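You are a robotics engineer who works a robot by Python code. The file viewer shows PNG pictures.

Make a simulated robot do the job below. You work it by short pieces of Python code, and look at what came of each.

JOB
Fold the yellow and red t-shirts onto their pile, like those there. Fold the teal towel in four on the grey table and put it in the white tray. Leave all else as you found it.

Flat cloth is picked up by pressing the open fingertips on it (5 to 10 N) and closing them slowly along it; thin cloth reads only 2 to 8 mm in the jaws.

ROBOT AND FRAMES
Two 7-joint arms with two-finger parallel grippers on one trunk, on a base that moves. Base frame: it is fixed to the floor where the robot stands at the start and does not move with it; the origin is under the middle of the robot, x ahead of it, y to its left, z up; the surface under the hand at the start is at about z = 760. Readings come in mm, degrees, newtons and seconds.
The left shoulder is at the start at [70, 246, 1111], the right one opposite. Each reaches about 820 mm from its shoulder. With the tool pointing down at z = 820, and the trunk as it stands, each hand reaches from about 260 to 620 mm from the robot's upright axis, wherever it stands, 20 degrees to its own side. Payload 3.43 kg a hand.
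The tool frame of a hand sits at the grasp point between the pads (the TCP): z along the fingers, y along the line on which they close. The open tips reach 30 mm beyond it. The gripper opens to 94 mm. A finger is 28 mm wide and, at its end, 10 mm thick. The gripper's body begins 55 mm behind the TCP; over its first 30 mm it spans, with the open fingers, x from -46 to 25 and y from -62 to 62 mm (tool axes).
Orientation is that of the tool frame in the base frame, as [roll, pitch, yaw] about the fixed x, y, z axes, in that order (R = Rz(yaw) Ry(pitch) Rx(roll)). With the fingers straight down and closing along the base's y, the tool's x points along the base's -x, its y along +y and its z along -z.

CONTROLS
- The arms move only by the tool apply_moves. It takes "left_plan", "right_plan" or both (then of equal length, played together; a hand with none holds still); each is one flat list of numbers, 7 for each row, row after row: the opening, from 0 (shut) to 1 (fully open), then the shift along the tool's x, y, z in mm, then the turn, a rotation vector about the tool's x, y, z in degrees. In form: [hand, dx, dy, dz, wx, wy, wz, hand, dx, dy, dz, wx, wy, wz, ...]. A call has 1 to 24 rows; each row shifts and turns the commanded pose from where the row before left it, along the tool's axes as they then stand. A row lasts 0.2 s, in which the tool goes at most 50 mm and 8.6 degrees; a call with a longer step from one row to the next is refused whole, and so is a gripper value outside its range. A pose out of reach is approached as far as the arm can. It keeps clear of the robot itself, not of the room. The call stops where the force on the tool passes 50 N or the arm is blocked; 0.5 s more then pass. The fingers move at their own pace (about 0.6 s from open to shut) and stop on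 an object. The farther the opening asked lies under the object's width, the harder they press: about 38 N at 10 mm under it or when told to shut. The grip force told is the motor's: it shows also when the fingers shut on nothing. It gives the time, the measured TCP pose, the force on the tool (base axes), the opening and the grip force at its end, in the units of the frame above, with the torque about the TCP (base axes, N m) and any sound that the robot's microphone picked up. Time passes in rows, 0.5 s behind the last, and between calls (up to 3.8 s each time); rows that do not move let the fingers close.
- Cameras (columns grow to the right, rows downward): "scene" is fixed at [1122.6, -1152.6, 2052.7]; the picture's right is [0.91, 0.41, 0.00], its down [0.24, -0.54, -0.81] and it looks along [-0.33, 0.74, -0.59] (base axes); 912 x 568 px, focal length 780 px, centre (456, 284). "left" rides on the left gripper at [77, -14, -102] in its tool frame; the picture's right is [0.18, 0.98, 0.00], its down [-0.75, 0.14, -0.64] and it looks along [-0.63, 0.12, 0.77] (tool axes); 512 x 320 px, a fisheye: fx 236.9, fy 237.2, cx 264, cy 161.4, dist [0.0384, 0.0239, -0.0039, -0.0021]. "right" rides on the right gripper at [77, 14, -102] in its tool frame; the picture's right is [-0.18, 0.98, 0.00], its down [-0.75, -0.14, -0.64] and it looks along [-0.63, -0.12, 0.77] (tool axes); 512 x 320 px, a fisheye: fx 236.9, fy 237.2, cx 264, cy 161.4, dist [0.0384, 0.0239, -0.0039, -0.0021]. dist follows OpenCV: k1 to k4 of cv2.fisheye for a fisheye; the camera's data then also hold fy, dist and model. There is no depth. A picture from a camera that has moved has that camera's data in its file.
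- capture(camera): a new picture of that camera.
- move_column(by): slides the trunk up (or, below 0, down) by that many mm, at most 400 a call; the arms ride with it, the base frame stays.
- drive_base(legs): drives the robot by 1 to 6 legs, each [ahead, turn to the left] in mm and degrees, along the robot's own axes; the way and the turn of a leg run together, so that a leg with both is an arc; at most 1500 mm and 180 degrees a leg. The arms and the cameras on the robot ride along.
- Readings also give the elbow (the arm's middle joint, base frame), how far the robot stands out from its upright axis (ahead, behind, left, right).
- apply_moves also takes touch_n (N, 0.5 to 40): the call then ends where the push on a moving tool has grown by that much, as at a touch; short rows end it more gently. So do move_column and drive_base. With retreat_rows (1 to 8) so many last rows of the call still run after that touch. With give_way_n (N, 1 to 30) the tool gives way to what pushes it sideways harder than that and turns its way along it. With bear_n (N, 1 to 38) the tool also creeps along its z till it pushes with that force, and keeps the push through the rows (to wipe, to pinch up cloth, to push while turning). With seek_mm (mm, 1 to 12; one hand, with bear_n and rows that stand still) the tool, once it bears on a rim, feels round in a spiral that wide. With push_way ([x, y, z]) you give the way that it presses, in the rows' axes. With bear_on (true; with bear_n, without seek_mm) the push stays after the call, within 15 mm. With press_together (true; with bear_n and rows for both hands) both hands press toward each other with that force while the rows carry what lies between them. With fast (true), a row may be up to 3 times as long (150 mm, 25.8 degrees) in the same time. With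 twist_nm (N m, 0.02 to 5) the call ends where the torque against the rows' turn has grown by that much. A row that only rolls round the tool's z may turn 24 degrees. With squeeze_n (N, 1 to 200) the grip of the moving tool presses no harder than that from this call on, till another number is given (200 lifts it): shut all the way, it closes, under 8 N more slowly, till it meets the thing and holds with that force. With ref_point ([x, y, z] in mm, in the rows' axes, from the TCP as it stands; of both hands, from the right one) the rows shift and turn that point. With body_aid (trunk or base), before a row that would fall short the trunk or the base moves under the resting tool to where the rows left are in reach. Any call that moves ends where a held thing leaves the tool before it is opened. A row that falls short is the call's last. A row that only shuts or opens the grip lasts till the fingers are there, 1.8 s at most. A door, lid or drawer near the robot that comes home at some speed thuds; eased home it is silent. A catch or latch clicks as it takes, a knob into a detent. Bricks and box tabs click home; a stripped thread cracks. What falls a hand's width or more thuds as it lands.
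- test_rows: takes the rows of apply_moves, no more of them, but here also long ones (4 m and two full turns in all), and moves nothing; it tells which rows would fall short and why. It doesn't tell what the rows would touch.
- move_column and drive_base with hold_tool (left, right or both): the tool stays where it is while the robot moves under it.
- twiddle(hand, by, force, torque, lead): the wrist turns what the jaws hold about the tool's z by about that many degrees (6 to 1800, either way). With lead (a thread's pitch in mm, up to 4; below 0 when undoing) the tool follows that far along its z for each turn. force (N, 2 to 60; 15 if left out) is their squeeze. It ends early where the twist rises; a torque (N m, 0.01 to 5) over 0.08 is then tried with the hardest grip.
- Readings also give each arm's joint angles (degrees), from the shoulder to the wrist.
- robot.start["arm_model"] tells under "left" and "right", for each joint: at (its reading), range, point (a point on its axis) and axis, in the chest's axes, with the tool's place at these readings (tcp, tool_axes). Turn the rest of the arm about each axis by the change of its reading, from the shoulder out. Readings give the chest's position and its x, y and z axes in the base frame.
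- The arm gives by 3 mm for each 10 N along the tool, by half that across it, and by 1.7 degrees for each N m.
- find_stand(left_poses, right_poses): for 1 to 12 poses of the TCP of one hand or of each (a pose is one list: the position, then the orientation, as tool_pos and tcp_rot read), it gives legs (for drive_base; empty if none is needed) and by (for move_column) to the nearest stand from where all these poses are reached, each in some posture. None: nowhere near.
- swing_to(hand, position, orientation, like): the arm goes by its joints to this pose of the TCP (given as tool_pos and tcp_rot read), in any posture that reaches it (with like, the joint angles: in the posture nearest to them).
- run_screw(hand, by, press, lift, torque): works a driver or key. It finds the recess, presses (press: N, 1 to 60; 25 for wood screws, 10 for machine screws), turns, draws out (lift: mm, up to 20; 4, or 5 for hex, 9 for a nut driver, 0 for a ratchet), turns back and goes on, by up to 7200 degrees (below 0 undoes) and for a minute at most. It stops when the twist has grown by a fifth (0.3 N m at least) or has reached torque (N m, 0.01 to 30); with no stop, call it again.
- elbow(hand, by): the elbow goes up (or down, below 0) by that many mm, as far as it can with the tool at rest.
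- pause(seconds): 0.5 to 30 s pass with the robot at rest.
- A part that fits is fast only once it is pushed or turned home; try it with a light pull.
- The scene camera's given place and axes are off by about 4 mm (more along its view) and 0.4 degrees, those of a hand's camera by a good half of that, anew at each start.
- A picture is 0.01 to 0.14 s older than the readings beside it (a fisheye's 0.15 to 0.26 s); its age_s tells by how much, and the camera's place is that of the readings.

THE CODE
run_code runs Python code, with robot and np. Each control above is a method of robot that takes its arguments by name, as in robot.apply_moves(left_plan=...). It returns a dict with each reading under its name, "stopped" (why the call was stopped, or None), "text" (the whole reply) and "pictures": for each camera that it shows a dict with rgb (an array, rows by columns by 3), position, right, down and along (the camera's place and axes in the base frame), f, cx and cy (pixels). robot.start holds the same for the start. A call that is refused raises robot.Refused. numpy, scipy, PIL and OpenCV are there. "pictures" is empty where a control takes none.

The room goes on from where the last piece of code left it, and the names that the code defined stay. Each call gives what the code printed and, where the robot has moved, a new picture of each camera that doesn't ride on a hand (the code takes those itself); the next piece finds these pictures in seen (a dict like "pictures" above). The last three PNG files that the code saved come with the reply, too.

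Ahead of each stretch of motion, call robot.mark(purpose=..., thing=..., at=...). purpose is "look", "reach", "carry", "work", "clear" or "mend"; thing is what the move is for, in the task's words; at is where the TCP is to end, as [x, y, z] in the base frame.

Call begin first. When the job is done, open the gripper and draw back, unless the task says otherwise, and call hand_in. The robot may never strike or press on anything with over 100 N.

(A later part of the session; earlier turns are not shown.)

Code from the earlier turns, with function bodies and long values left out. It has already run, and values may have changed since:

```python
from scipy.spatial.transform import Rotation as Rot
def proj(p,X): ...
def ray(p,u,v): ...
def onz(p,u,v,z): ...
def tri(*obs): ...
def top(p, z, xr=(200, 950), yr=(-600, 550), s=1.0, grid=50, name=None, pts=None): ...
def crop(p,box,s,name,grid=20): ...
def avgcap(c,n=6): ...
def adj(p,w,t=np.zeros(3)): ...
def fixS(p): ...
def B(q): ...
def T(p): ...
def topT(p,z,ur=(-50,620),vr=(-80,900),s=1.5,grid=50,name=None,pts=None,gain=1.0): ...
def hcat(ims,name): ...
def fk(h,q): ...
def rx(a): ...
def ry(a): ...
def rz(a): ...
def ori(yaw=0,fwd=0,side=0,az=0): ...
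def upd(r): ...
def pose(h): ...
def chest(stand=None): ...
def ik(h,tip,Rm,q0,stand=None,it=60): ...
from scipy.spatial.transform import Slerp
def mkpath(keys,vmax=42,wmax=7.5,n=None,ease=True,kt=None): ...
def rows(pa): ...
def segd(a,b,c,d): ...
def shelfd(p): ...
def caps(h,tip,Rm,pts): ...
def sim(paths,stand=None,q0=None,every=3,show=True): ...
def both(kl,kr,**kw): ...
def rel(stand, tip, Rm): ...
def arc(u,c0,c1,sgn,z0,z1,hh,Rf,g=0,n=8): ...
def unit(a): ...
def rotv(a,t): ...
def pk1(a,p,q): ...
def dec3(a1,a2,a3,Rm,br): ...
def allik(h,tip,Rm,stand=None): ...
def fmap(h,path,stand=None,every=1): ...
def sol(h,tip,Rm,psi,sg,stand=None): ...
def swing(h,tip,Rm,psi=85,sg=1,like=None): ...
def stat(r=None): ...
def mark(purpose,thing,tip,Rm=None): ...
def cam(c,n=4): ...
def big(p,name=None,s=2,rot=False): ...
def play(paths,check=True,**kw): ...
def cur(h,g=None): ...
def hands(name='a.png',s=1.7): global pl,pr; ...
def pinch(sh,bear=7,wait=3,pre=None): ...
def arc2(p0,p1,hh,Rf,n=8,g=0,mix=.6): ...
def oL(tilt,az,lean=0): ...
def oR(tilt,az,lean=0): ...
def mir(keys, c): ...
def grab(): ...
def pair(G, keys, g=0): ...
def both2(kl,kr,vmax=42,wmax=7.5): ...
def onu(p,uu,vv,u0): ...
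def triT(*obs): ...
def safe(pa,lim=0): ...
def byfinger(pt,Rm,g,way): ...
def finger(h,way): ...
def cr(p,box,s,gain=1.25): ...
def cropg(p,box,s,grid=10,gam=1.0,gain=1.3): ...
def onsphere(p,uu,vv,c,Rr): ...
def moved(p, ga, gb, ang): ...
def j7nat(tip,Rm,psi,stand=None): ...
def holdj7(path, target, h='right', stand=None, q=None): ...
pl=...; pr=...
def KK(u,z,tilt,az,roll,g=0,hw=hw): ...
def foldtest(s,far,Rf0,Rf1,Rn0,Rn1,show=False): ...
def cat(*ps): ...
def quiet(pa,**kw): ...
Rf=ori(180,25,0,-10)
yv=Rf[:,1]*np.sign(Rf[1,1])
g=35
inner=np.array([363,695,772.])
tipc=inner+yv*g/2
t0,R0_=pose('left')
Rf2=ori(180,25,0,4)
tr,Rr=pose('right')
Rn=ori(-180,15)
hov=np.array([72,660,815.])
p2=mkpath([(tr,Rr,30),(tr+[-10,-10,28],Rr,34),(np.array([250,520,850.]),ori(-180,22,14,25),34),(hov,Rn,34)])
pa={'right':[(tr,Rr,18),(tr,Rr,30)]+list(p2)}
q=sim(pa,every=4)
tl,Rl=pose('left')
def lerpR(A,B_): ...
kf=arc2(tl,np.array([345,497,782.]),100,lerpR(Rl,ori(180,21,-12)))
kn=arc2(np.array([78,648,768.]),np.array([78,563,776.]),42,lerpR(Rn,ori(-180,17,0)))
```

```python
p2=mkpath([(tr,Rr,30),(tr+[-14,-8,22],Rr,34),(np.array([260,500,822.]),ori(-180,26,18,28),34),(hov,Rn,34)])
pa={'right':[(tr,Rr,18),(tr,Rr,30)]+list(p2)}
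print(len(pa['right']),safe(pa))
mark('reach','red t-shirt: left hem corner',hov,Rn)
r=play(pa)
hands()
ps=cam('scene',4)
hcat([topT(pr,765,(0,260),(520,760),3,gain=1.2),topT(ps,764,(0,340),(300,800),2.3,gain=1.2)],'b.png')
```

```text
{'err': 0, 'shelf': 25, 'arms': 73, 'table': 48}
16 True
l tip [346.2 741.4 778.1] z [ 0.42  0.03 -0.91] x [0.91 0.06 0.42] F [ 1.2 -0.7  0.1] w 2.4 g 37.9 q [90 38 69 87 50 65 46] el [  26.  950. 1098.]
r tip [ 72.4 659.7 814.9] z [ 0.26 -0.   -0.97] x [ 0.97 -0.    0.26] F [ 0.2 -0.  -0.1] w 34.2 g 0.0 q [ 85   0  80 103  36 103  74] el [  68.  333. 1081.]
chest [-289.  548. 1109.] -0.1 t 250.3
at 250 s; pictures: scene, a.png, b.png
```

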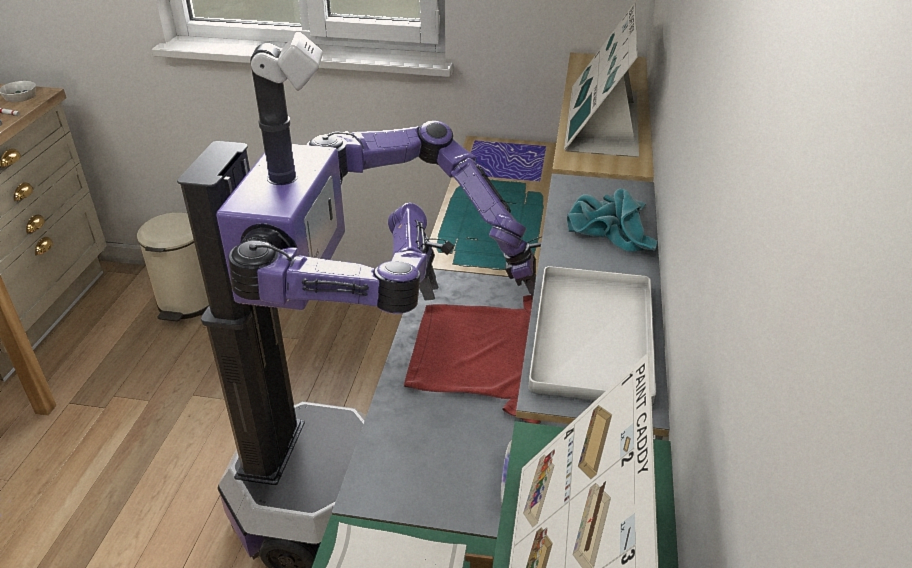

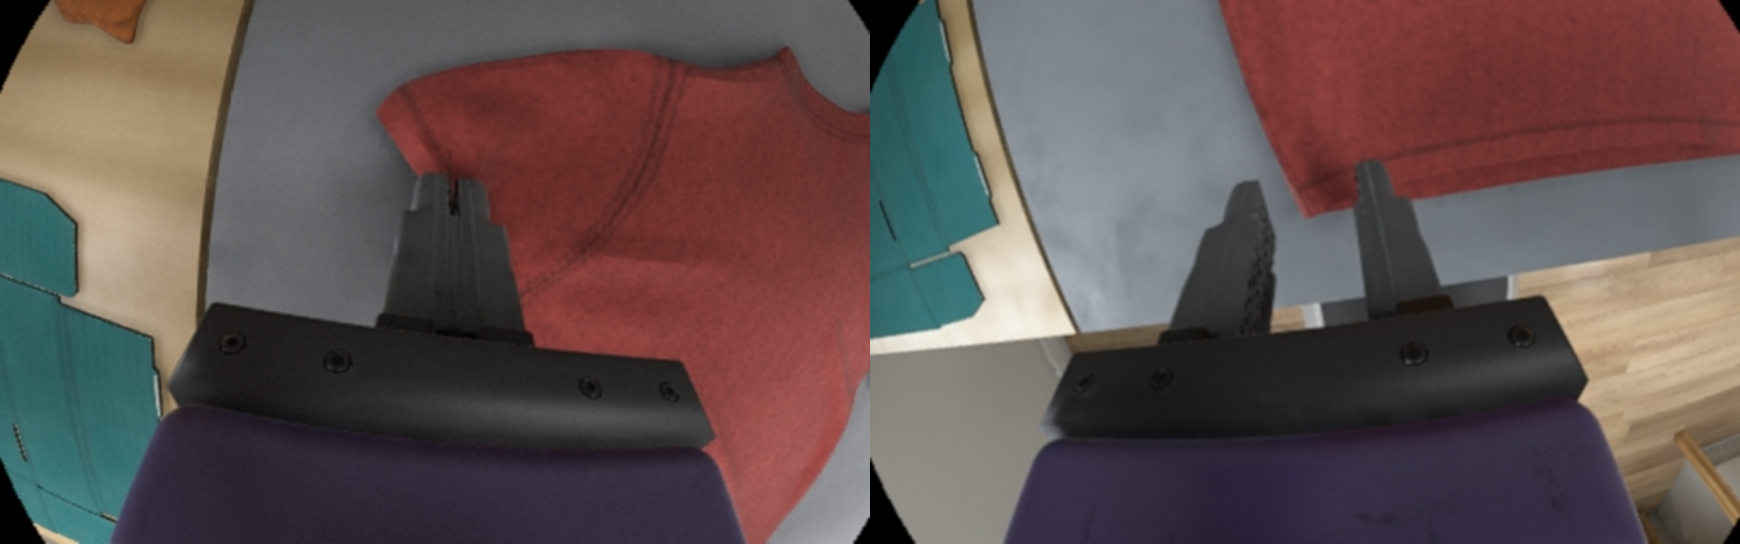

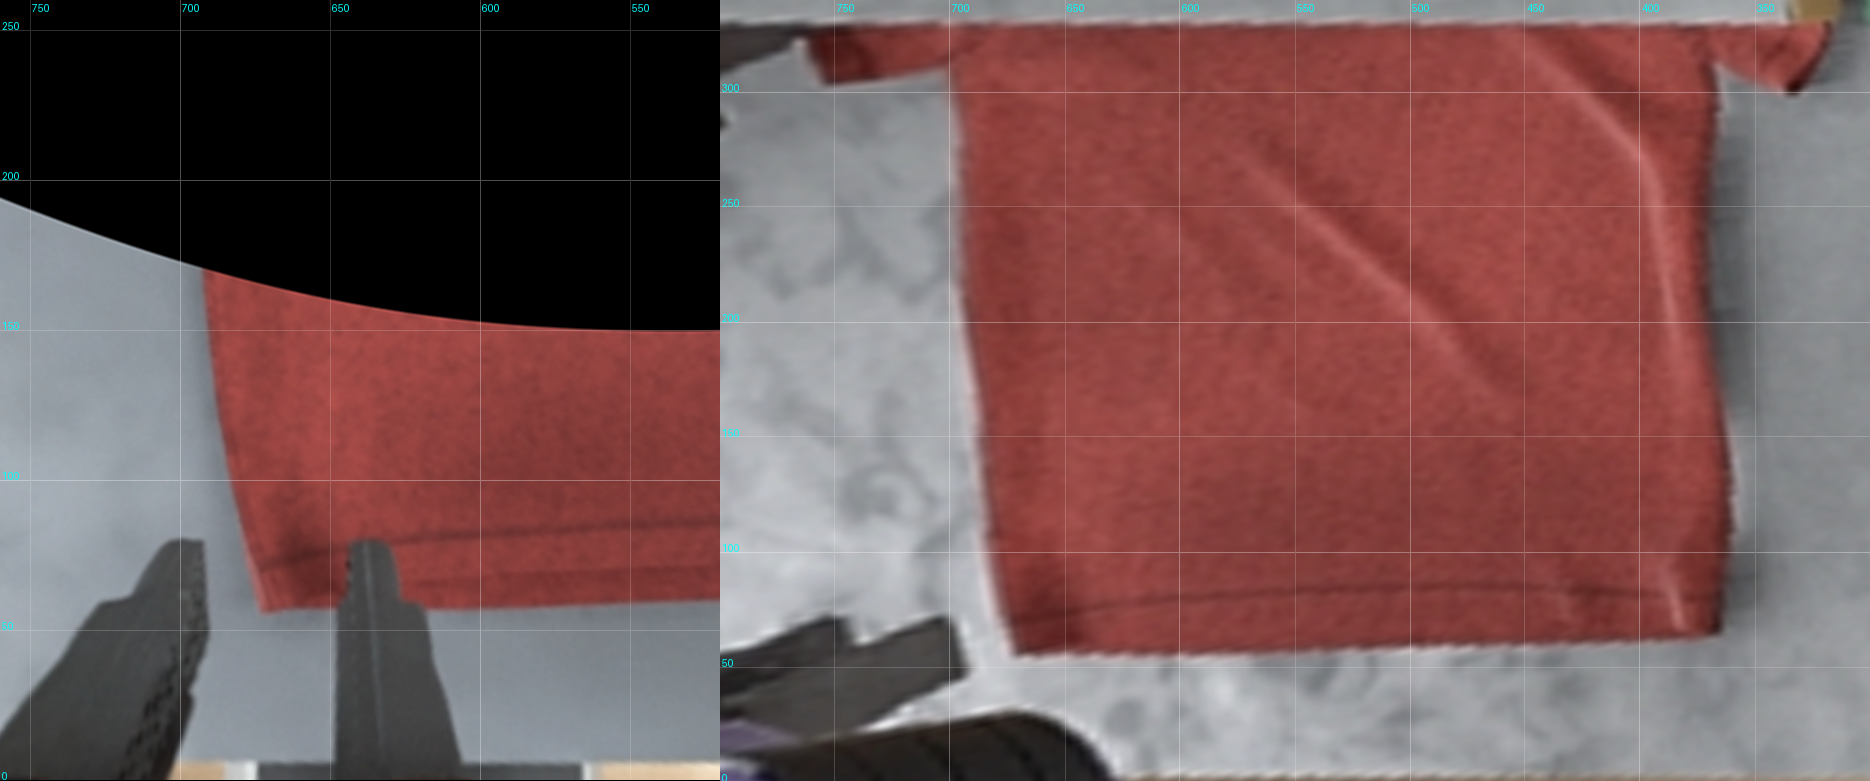

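```python
g=34; yv=np.array([0,1.,0])
inner=np.array([82,652,770.]); tipc=inner+yv*g/2
pa={'right':mkpath([cur('right',34),(tipc-Rn[:,2]*16,Rn,g),(tipc,Rn,g)],vmax=22)}
print(len(pa['right']),safe(pa))
mark('reach','red t-shirt: left hem corner',tipc,Rn)
r=play(pa)
r=pinch({'right':-yv*(g-4)/2},bear=7,wait=3)
hands()
```

```text
{'err': 0, 'shelf': 65, 'arms': 69, 'table': 62}
3 True
l tip [346.1 741.4 778.2] z [ 0.42  0.03 -0.91] x [0.91 0.06 0.42] F [ 0.9 -1.   0.3] w 2.4 g 37.7 q [90 38 69 87 50 65 46] el [  26.  950. 1098.]
r tip [ 81.6 669.4 769.9] z [ 0.26 -0.   -0.97] x [ 0.97 -0.    0.26] F [-0.1  0.  -0.2] w 34.2 g 0.0 q [80 -3 77 97 34 99 74] el [  63.  344. 1055.]
chest [-289.  548. 1109.] -0.1 t 251.3
l tip [345.4 741.5 778.2] z [ 0.42  0.03 -0.91] x [0.91 0.06 0.42] F [ 0.3 -0.8 -0.2] w 2.4 g 37.9 q [90 38 69 87 50 65 46] el [  27.  951. 1098.]
r tip [ 83.4 655.6 765.2] z [ 0.26  0.01 -0.97] x [ 0.97 -0.    0.26] F [-0.7  2.5  7.6] w 2.1 g 37.9 q [ 80   0  76 100  33  98  75] el [  65.  329. 1052.]
chest [-290.  548. 1109.] -0.0 t 253.5
at 253 s; pictures: scene, a.png
```

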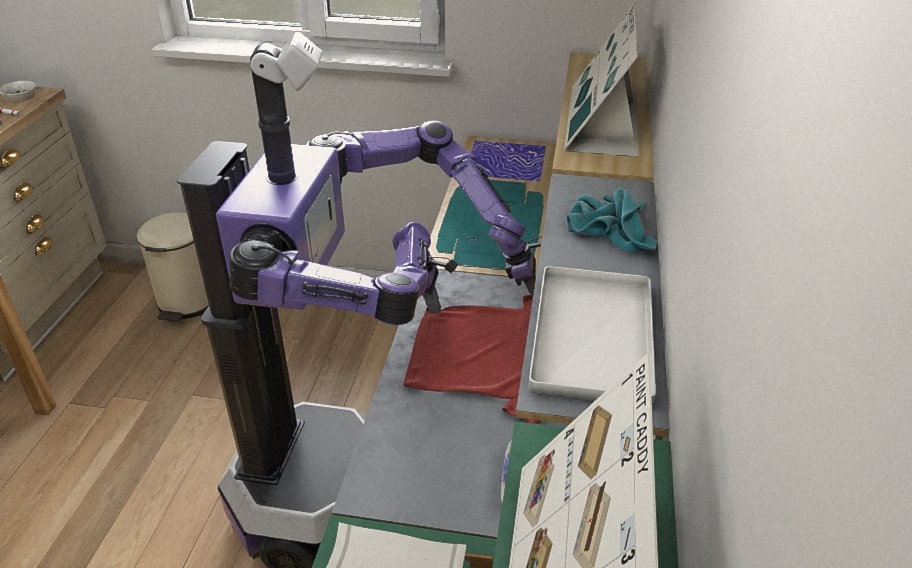

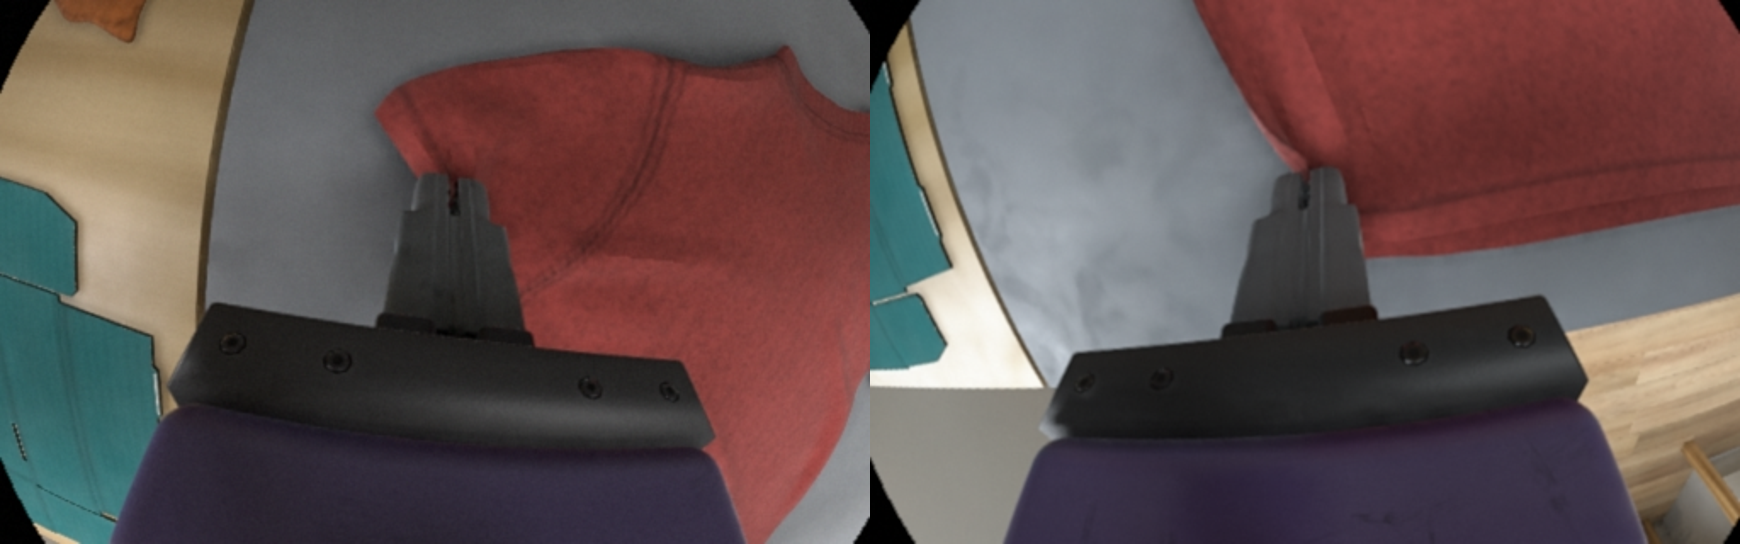

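```python
tl,Rl=pose('left'); tr,Rr=pose('right')
kf=arc2(tl,np.array([345,506,784.]),80,lerpR(Rl,ori(180,21,-12)))
kn=arc2(tr,np.array([82,567,778.]),36,lerpR(Rr,ori(-180,17,-4)))
pa=both2(kf,kn,vmax=30); print(len(pa['left']),safe(pa))
mark('work','red t-shirt: fold the left side in',kf[-1][0],kf[-1][1])
r=play(pa)
hands()
ps=cam('scene',4)
hcat([topT(pl,770,(200,520),(380,700),2.4,gain=1.2),topT(ps,766,(0,340),(300,800),2.3,gain=1.2)],'b.png')
```

```text
{'err': 0, 'shelf': 18, 'arms': 60, 'table': 57}
12 True
l tip [345.9 506.4 784.6] z [ 0.35 -0.2  -0.91] x [0.94 0.08 0.35] F [ 1.  -0.1 -0.2] w 2.4 g 37.5 q [84  8 77 65 59 64 48] el [  69.  807. 1072.]
r tip [ 82.6 565.5 775.7] z [ 0.29 -0.07 -0.95] x [0.96 0.03 0.29] F [0.5 0.8 0. ] w 2.1 g 38.0 q [ 86  13  72 115  32 100  75] el [  68.  261. 1078.]
chest [-289.  548. 1109.] -0.0 t 256.1
at 256 s; pictures: scene, a.png, b.png
```

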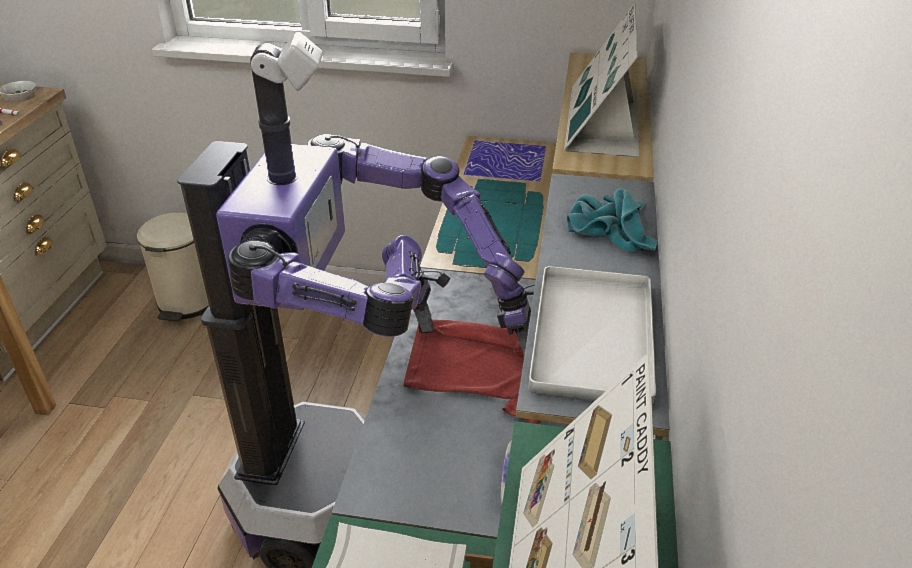

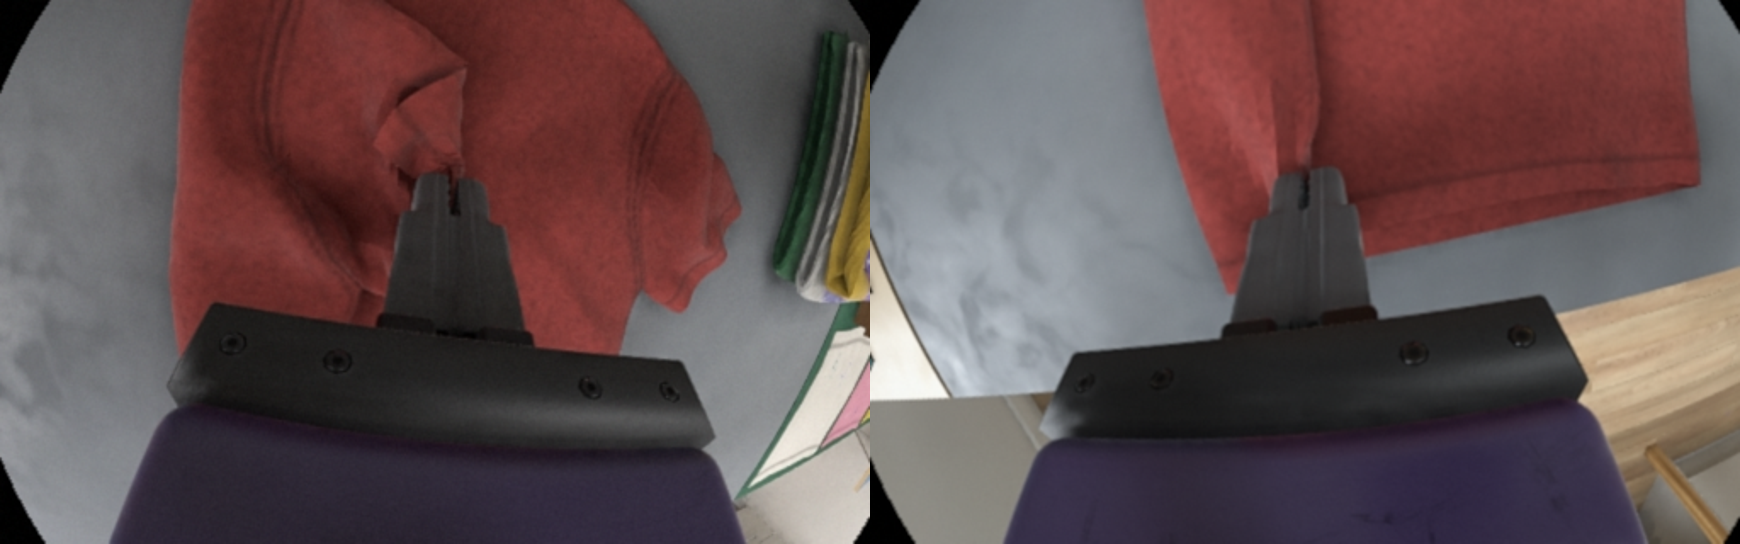

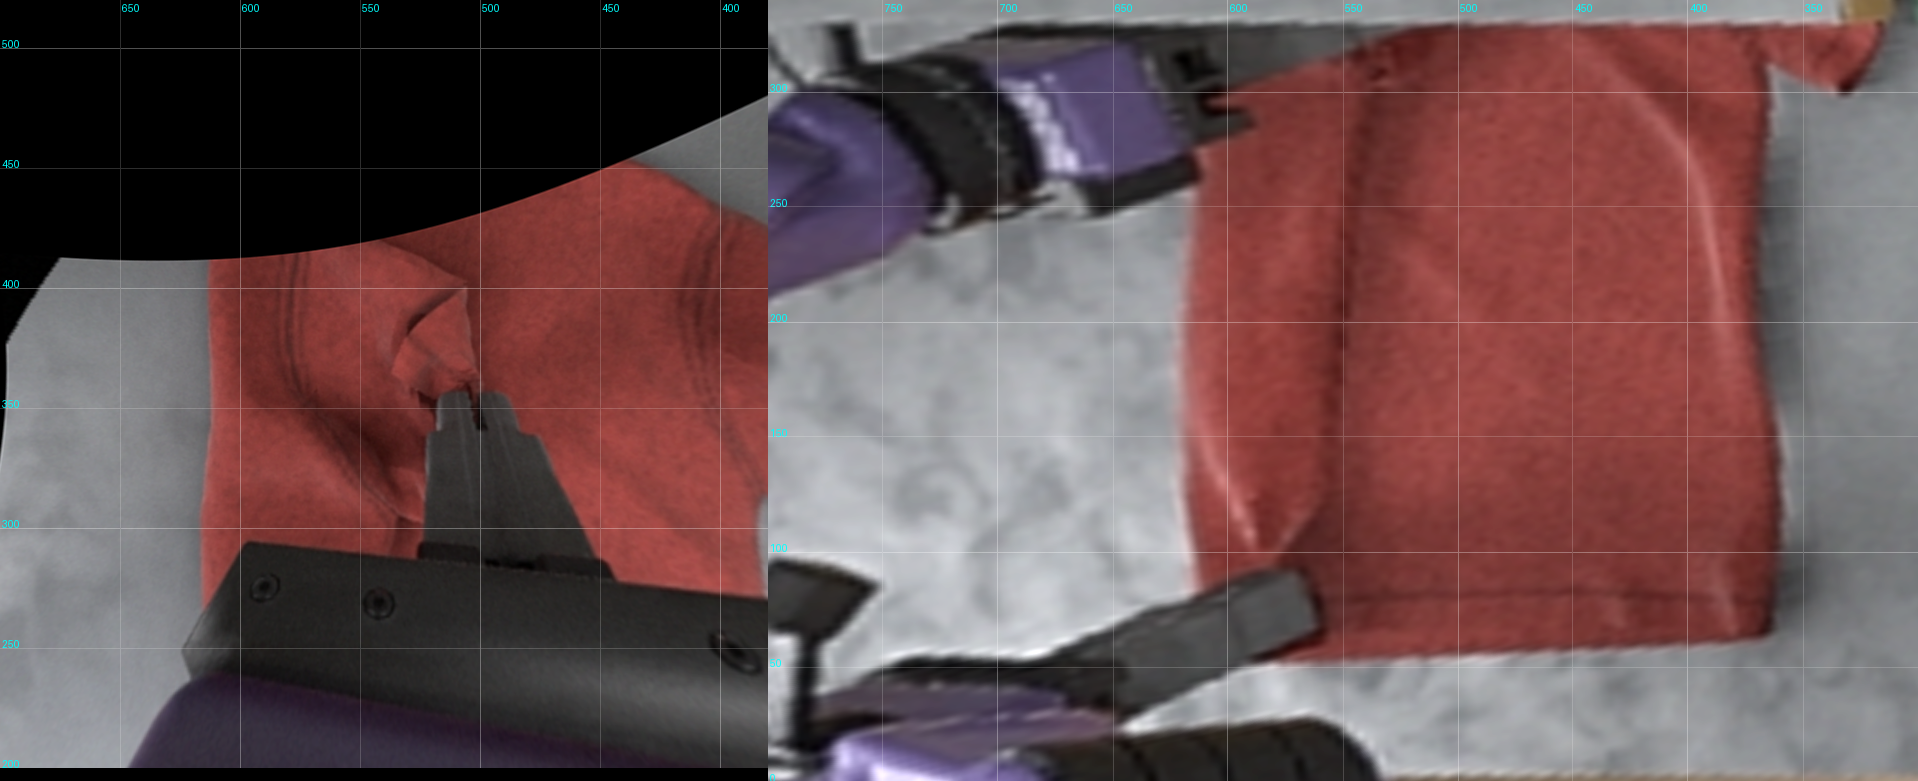

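```python
tl,Rl=pose('left'); tr,Rr=pose('right')
Rl2=ori(180,21,-16); Rr2=ori(-180,17,-8)
rel_l=[(tl+[0,-4,-2],Rl,16),(tl+[3,-10,-3],Rl,20)]+list(mkpath([(tl+[3,-10,-3],Rl,20),(tl+[14,-32,-5],Rl2,20),(tl+[28,-54,-3],Rl2,20)],n=4,ease=False))
rel_r=[(tr+[0,-4,0],Rr,16),(tr+[0,-9,0],Rr,20)]+list(mkpath([(tr+[0,-9,0],Rr,20),(tr+[0,-28,0],Rr2,20),(tr+[0,-46,3],Rr2,20)],n=4,ease=False))
RfR=ori(-180,25); RnL=ori(180,15)
hovR=np.array([332,322,835.]); hovL=np.array([76,378,815.])
kl=[rel_l[-1],(np.array([360,455,815.]),ori(180,23,-14),26),(np.array([280,520,840.]),ori(180,22,-10),32),(np.array([130,480,835.]),ori(180,17,-6),34),(hovL,RnL,34)]
kr=[rel_r[-1],(np.array([85,470,815.]),ori(-180,17,0),26),(np.array([130,330,845.]),ori(-180,20,8),34),(np.array([260,305,845.]),ori(-180,24,4),38),(hovR,RfR,40)]
p2=both2(kl,kr)
pa=cat({'left':rel_l,'right':rel_r},p2)
print(len(pa['left']),safe(pa)); q=sim(pa,every=2)
```

```text
{'err': 0, 'shelf': 27, 'arms': 49, 'table': 64}
22 True
 0 l e0 q[84  7 77 64 59 64 48] el[  69  802 1070] sh52 | r e0 q[ 86  14  72 116  31 100  75] el[  67  258 1079] sh226 | arms 62
 2 l e0 q[83  6 78 62 59 64 48] el[  69  794 1068] sh51 | r e0 q[ 86  15  72 116  31 100  75] el[  66  253 1080] sh227 | arms 61
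 4 l e0 q[81  2 80 55 62 61 45] el[  67  776 1057] sh49 | r e0 q[ 88  15  70 117  32 102  74] el[  67  251 1088] sh226 | arms 57
 6 l e0 q[80 -5 81 43 64 61 40] el[  61  738 1053] sh40 | r e0 q[ 89  19  69 120  32 102  73] el[  63  233 1093] sh230 | arms 49
 8 l e0 q[81 -4 81 46 63 62 42] el[  64  744 1060] sh34 | r e0 q[ 90  24  70 124  32 101  73] el[  57  211 1097] sh236 | arms 62
10 l e0 q[86  1 79 60 59 66 50] el[  70  772 1085] sh29 | r e0 q[ 92  45  72 136  33  93  69] el[   5  117 1109] sh227 | arms 76
12 l e0 q[91 13 76 80 56 70 57] el[  70  832 1109] sh55 | r e0 q[ 95  70  71 141  39  82  53] el[ -94   39 1111] sh203 | arms 134
14 l e0 q[95 18 74 95 52 74 64] el[  65  857 1124] sh90 | r e0 q[ 95  76  72 135  45  76  44] el[-122   27 1110] sh171 | arms 122
16 l e0 q[ 97  16  74 106  49  81  74] el[  66  846 1134] sh151 | r e0 q[ 95  68  73 121  48  73  40] el[ -84   44 1113] sh112 | arms 82
18 l e0 q[ 97   7  74 107  49  86  80] el[  71  799 1136] sh200 | r e0 q[ 95  59  74 108  50  71  37] el[ -45   69 1115] sh72 | arms 87
20 l e0 q[ 95 -10  74  94  51  91  80] el[  61  718 1126] sh231 | r e0 q[93 50 74 98 50 71 35] el[ -12   98 1114] sh52 | arms 66
21 l e0 q[ 94 -14  74  89  52  92  78] el[  56  698 1122] sh235 | r e0 q[93 48 74 95 50 71 35] el[  -5  105 1113] sh45 | arms 63
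{'err': 0, 'shelf': 27, 'arms': 49, 'table': 64}
at 256 s; pictures: none, as the robot has not moved
```

```python
mark('clear','red t-shirt: let the left fold go',rel_l[-1][0],rel_l[-1][1])
r=play({h:pa[h][:11] for h in pa})
hands('c.png'); PLm=pl
mark('reach','red t-shirt: right cuff and right hem corner',hovR,RfR)
r=play({h:pa[h][11:] for h in pa})
hands()
hcat([topT(pr,768,(220,520),(240,620),2.4,gain=1.2),topT(pl,765,(0,300),(280,640),2.4,gain=1.2)],'b.png')
```

```text
l tip [352.3 464.6 822.1] z [ 0.39 -0.21 -0.9 ] x [0.92 0.09 0.38] F [ 1.  -0.2 -0.5] w 27.0 g 0.1 q [87  2 78 61 59 66 50] el [  71.  776. 1086.]
r tip [ 87.  451.9 822.1] z [ 0.3   0.02 -0.95] x [ 0.95 -0.01  0.3 ] F [ 0.3 -0.2 -0.3] w 27.6 g 0.1 q [ 92  44  72 136  33  93  69] el [   9.  121. 1109.]
chest [-289.  548. 1109.] -0.0 t 259.2
l tip [ 94.3 360.2 807. ] z [ 0.26 -0.02 -0.96] x [0.96 0.01 0.26] F [ 0.8 -0.   0.1] w 35.1 g 0.0 q [ 92 -16  74  83  51  90  76] el [  51.  687. 1109.]
r tip [322.4 370.2 824.6] z [ 0.41 -0.03 -0.91] x [0.91 0.01 0.41] F [ 0.2 -0.1 -1.2] w 39.6 g 0.0 q [92 41 74 95 46 75 41] el [  18.  133. 1110.]
chest [-289.  548. 1110.] -0.0 t 262.0
at 262 s; pictures: scene, c.png, a.png, b.png
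```

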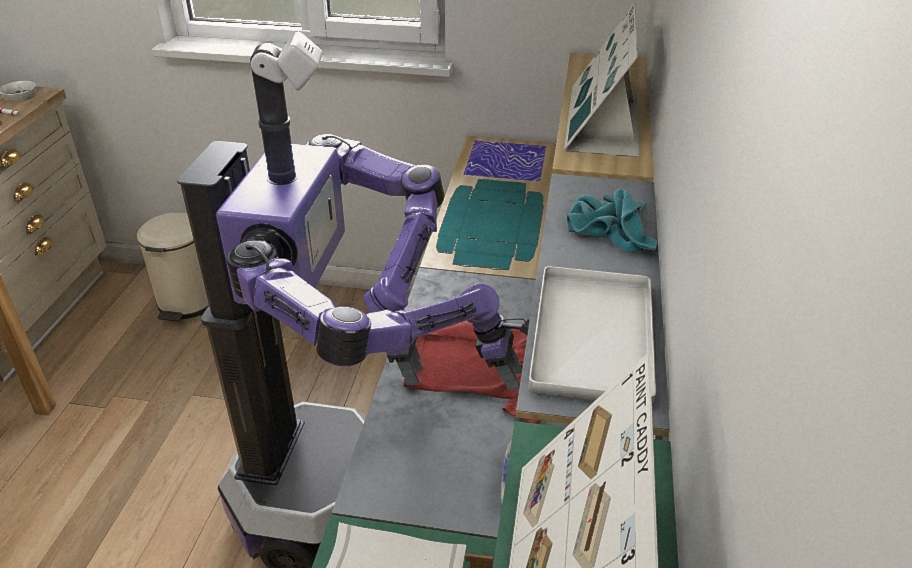

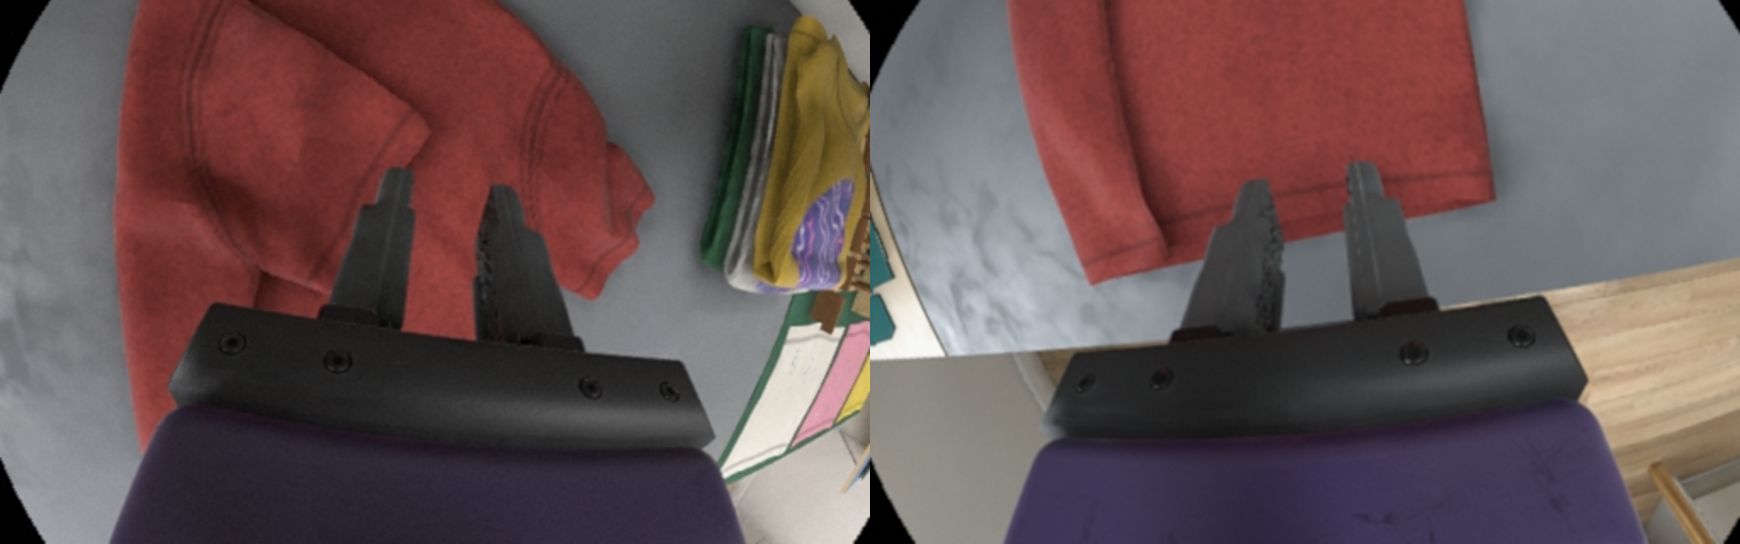

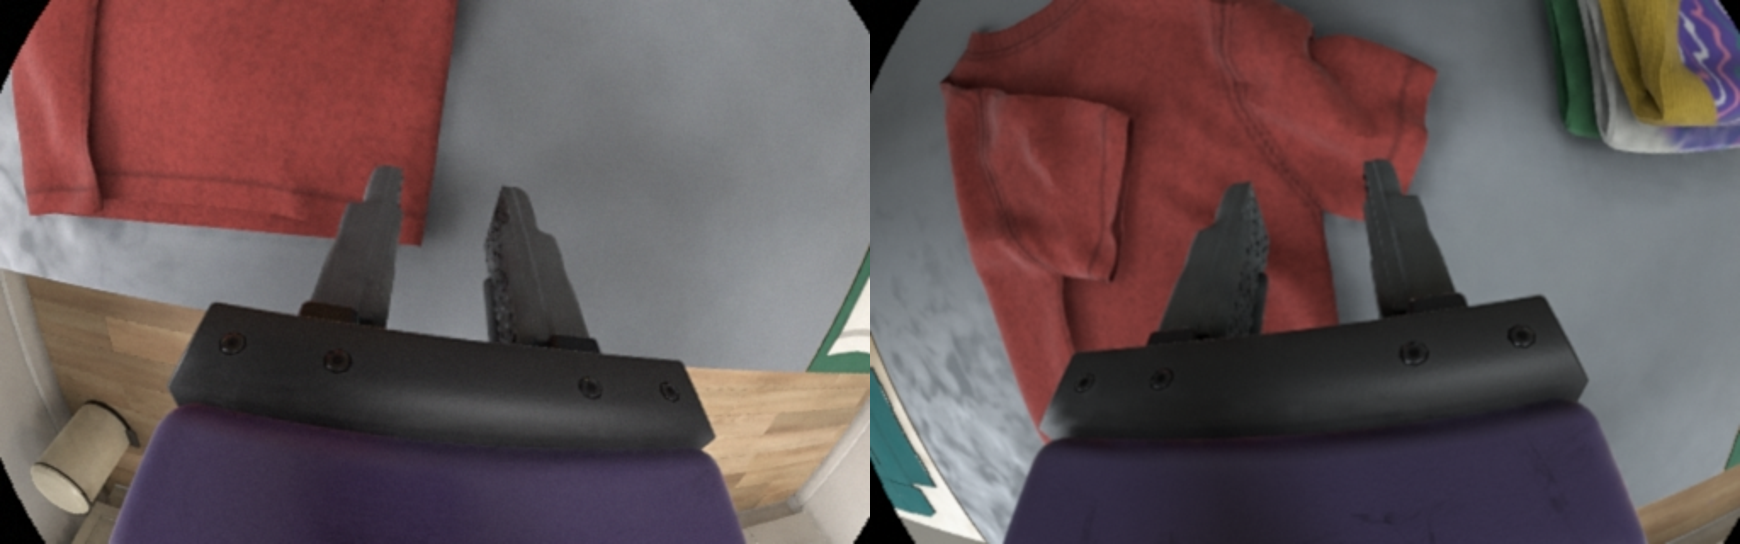

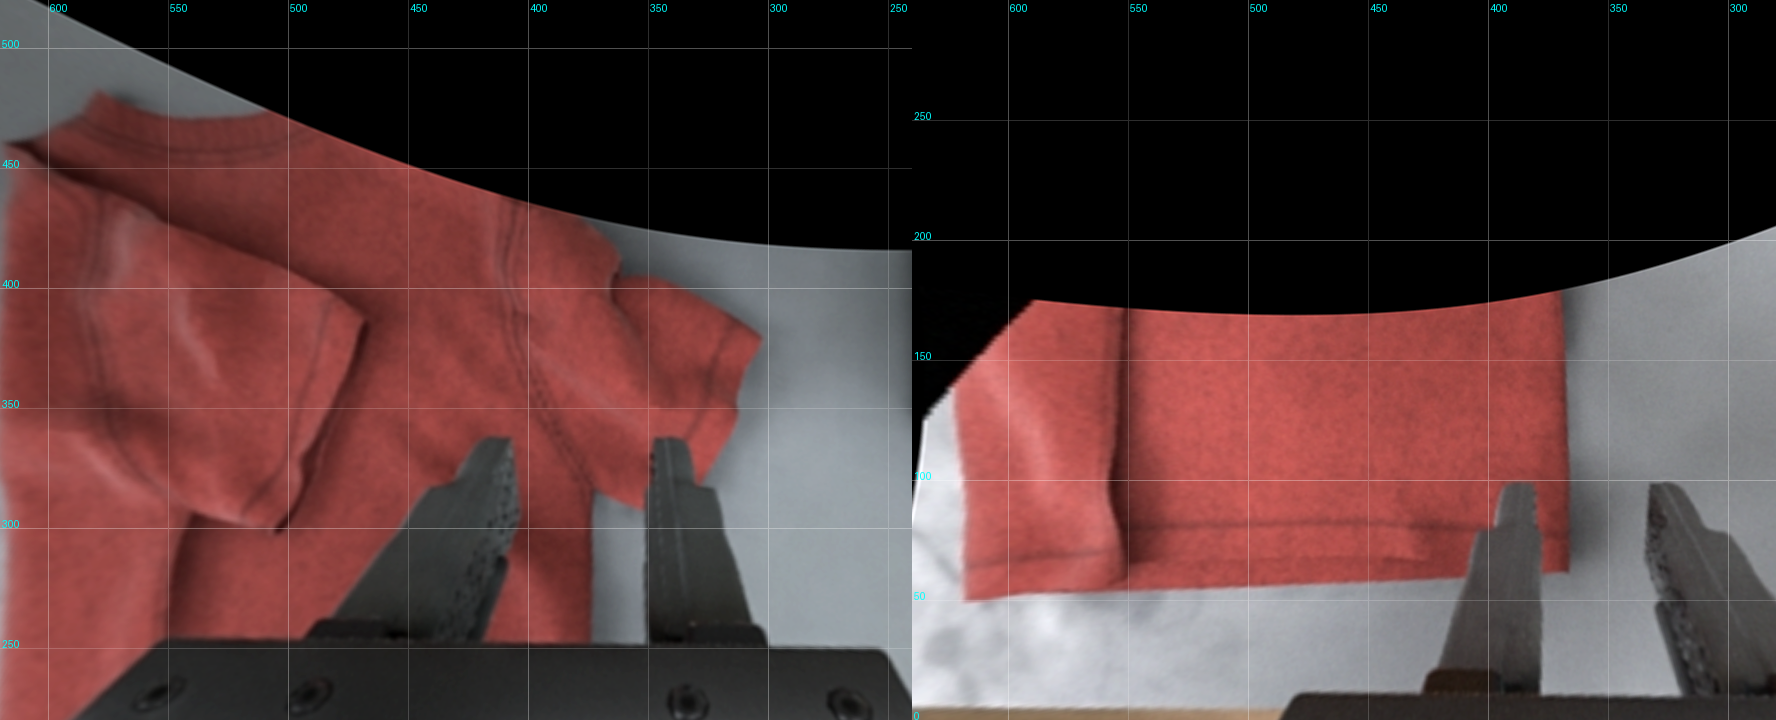

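```python
g=34
Rf=ori(-180,25,0,-14); Rn=ori(180,15)
yf=-Rf[:,1]*np.sign(Rf[1,1]); yn=np.array([0,-1.,0])
tf=np.array([349,341,772.])+yf*g/2; tn=np.array([86,393,770.])+yn*g/2
print(tf,tn,np.round(yf,2))
pa=both2([cur('left',35),(tn-Rn[:,2]*16,Rn,g),(tn,Rn,g)],[cur('right',39),(tf-Rf[:,2]*24,Rf,g),(tf,Rf,g)],vmax=24)
print(len(pa['left']),safe(pa))
mark('reach','red t-shirt: right cuff and right hem corner',tf,Rf)
r=play(pa)
r=pinch({'left':-yn*(g-4)/2,'right':-yf*(g-4)/2},bear=7,wait=3)
hands()
```

```text
[344.88732777 324.50497265 772.        ] [ 86. 376. 770.] [-0.24 -0.97  0.  ]
{'err': 0, 'shelf': 55, 'arms': 23, 'table': 58}
5 True
l tip [ 86.6 376.1 770.1] z [ 0.26 -0.   -0.97] x [ 0.97 -0.    0.26] F [0.5 0.2 0.2] w 35.1 g 0.2 q [ 88 -15  71  85  48  88  79] el [  54.  693. 1092.]
r tip [344.9 324.1 772.2] z [ 0.41 -0.1  -0.91] x [ 0.88 -0.22  0.42] F [-0.7  0.3 -0.7] w 35.7 g 0.1 q [86 40 73 87 43 71 52] el [  19.  136. 1084.]
chest [-289.  548. 1110.] -0.1 t 263.3
l tip [ 87.3 389.4 765.2] z [ 0.27 -0.01 -0.96] x [ 0.96 -0.    0.27] F [-0.1 -2.7  6.9] w 2.4 g 37.8 q [ 88 -12  70  88  48  87  80] el [  58.  706. 1091.]
r tip [352.7 337.1 767.2] z [ 0.42 -0.1  -0.9 ] x [ 0.88 -0.22  0.43] F [-1.  -1.3  6.7] w 2.7 g 38.2 q [85 37 74 83 43 70 53] el [  27.  149. 1079.]
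chest [-290.  548. 1110.] -0.1 t 265.6
at 266 s; pictures: scene, a.png
```

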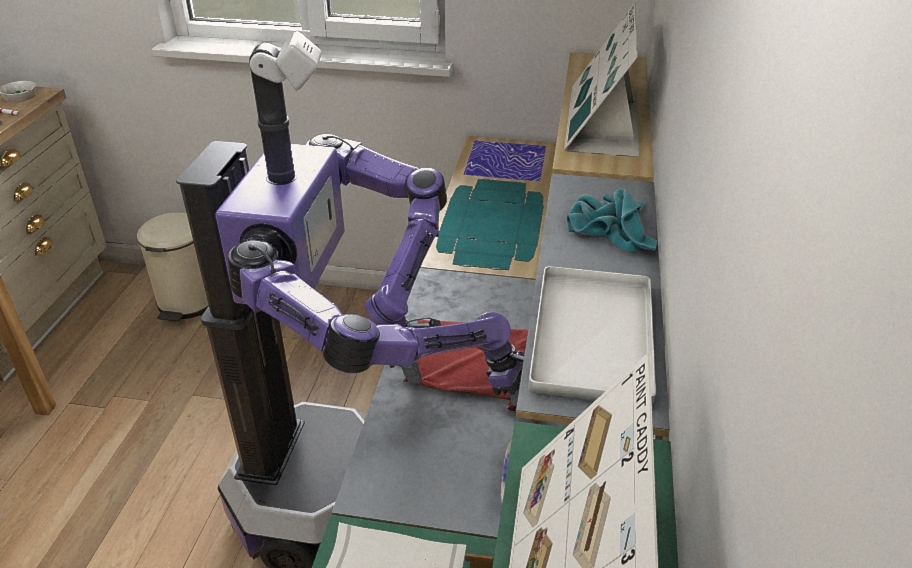

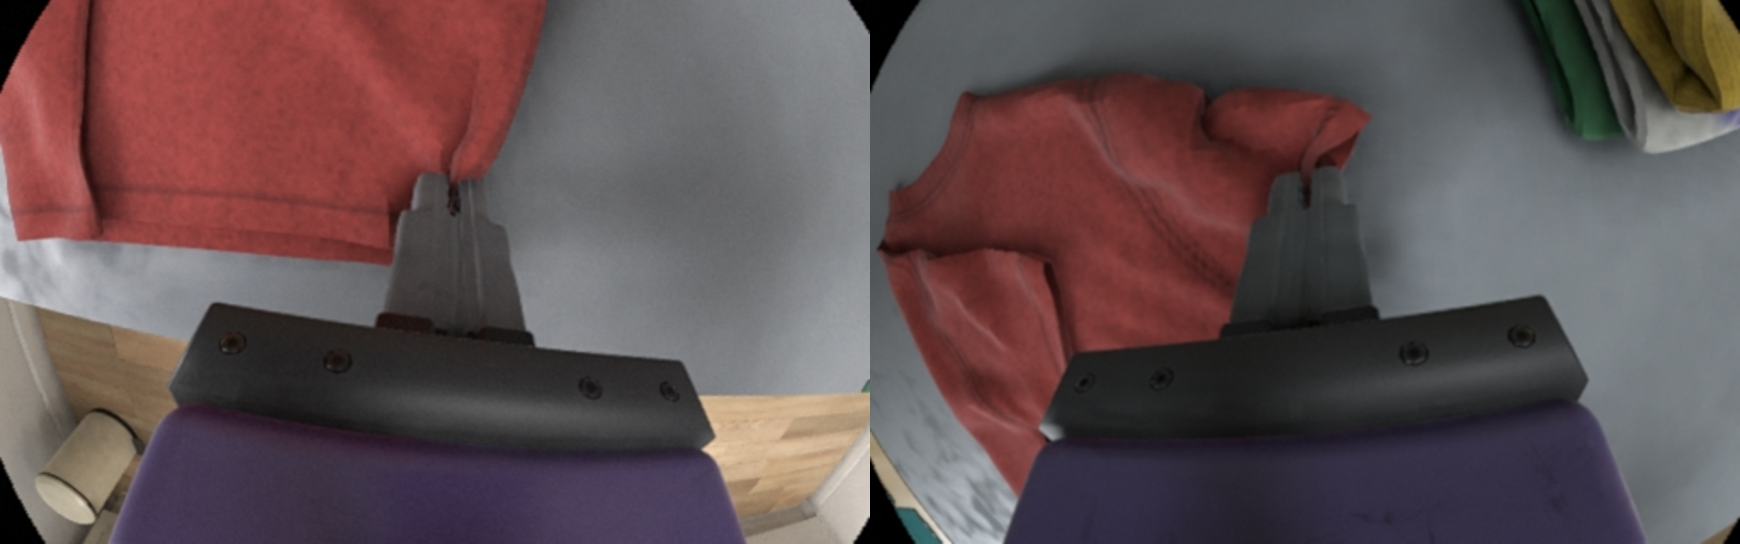

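```python
tl,Rl=pose('left'); tr,Rr=pose('right')
Rmid=ori(-180,25,0,-8)
p0=np.array([348,328,790.])
kf=[cur('right',0)]+list(arc2(p0,np.array([347,555,790.]),72,lerpR(Rmid,ori(-180,21,12))))
kn=[cur('left',0)]+list(arc2(tl+[0,0,8],np.array([85,495,779.]),34,lerpR(Rl,ori(180,17,4))))
pa=both2(kn,kf,vmax=30); print(len(pa['left']),safe(pa))
mark('work','red t-shirt: fold the right side in',kf[-1][0],kf[-1][1])
r=play(pa)
hands()
ps=cam('scene',4)
hcat([topT(pr,772,(200,520),(380,700),2.4,gain=1.2),topT(pl,767,(0,300),(380,700),2.4,gain=1.2)],'b.png')
```

```text
{'err': 0, 'shelf': 16, 'arms': 56, 'table': 53}
12 True
l tip [ 85.9 496.4 775.9] z [ 0.29  0.07 -0.96] x [ 0.96 -0.02  0.29] F [ 0.5 -0.9  0.9] w 2.4 g 38.6 q [ 94   4  66 109  45  90  83] el [  72.  785. 1121.]
r tip [348.  555.3 784.9] z [ 0.35  0.19 -0.92] x [ 0.93 -0.08  0.35] F [-0.  -0.5 -0.6] w 2.7 g 38.1 q [82 14 81 69 55 66 46] el [  65.  259. 1065.]
chest [-289.  548. 1110.] -0.1 t 268.4
at 268 s; pictures: scene, a.png, b.png
```

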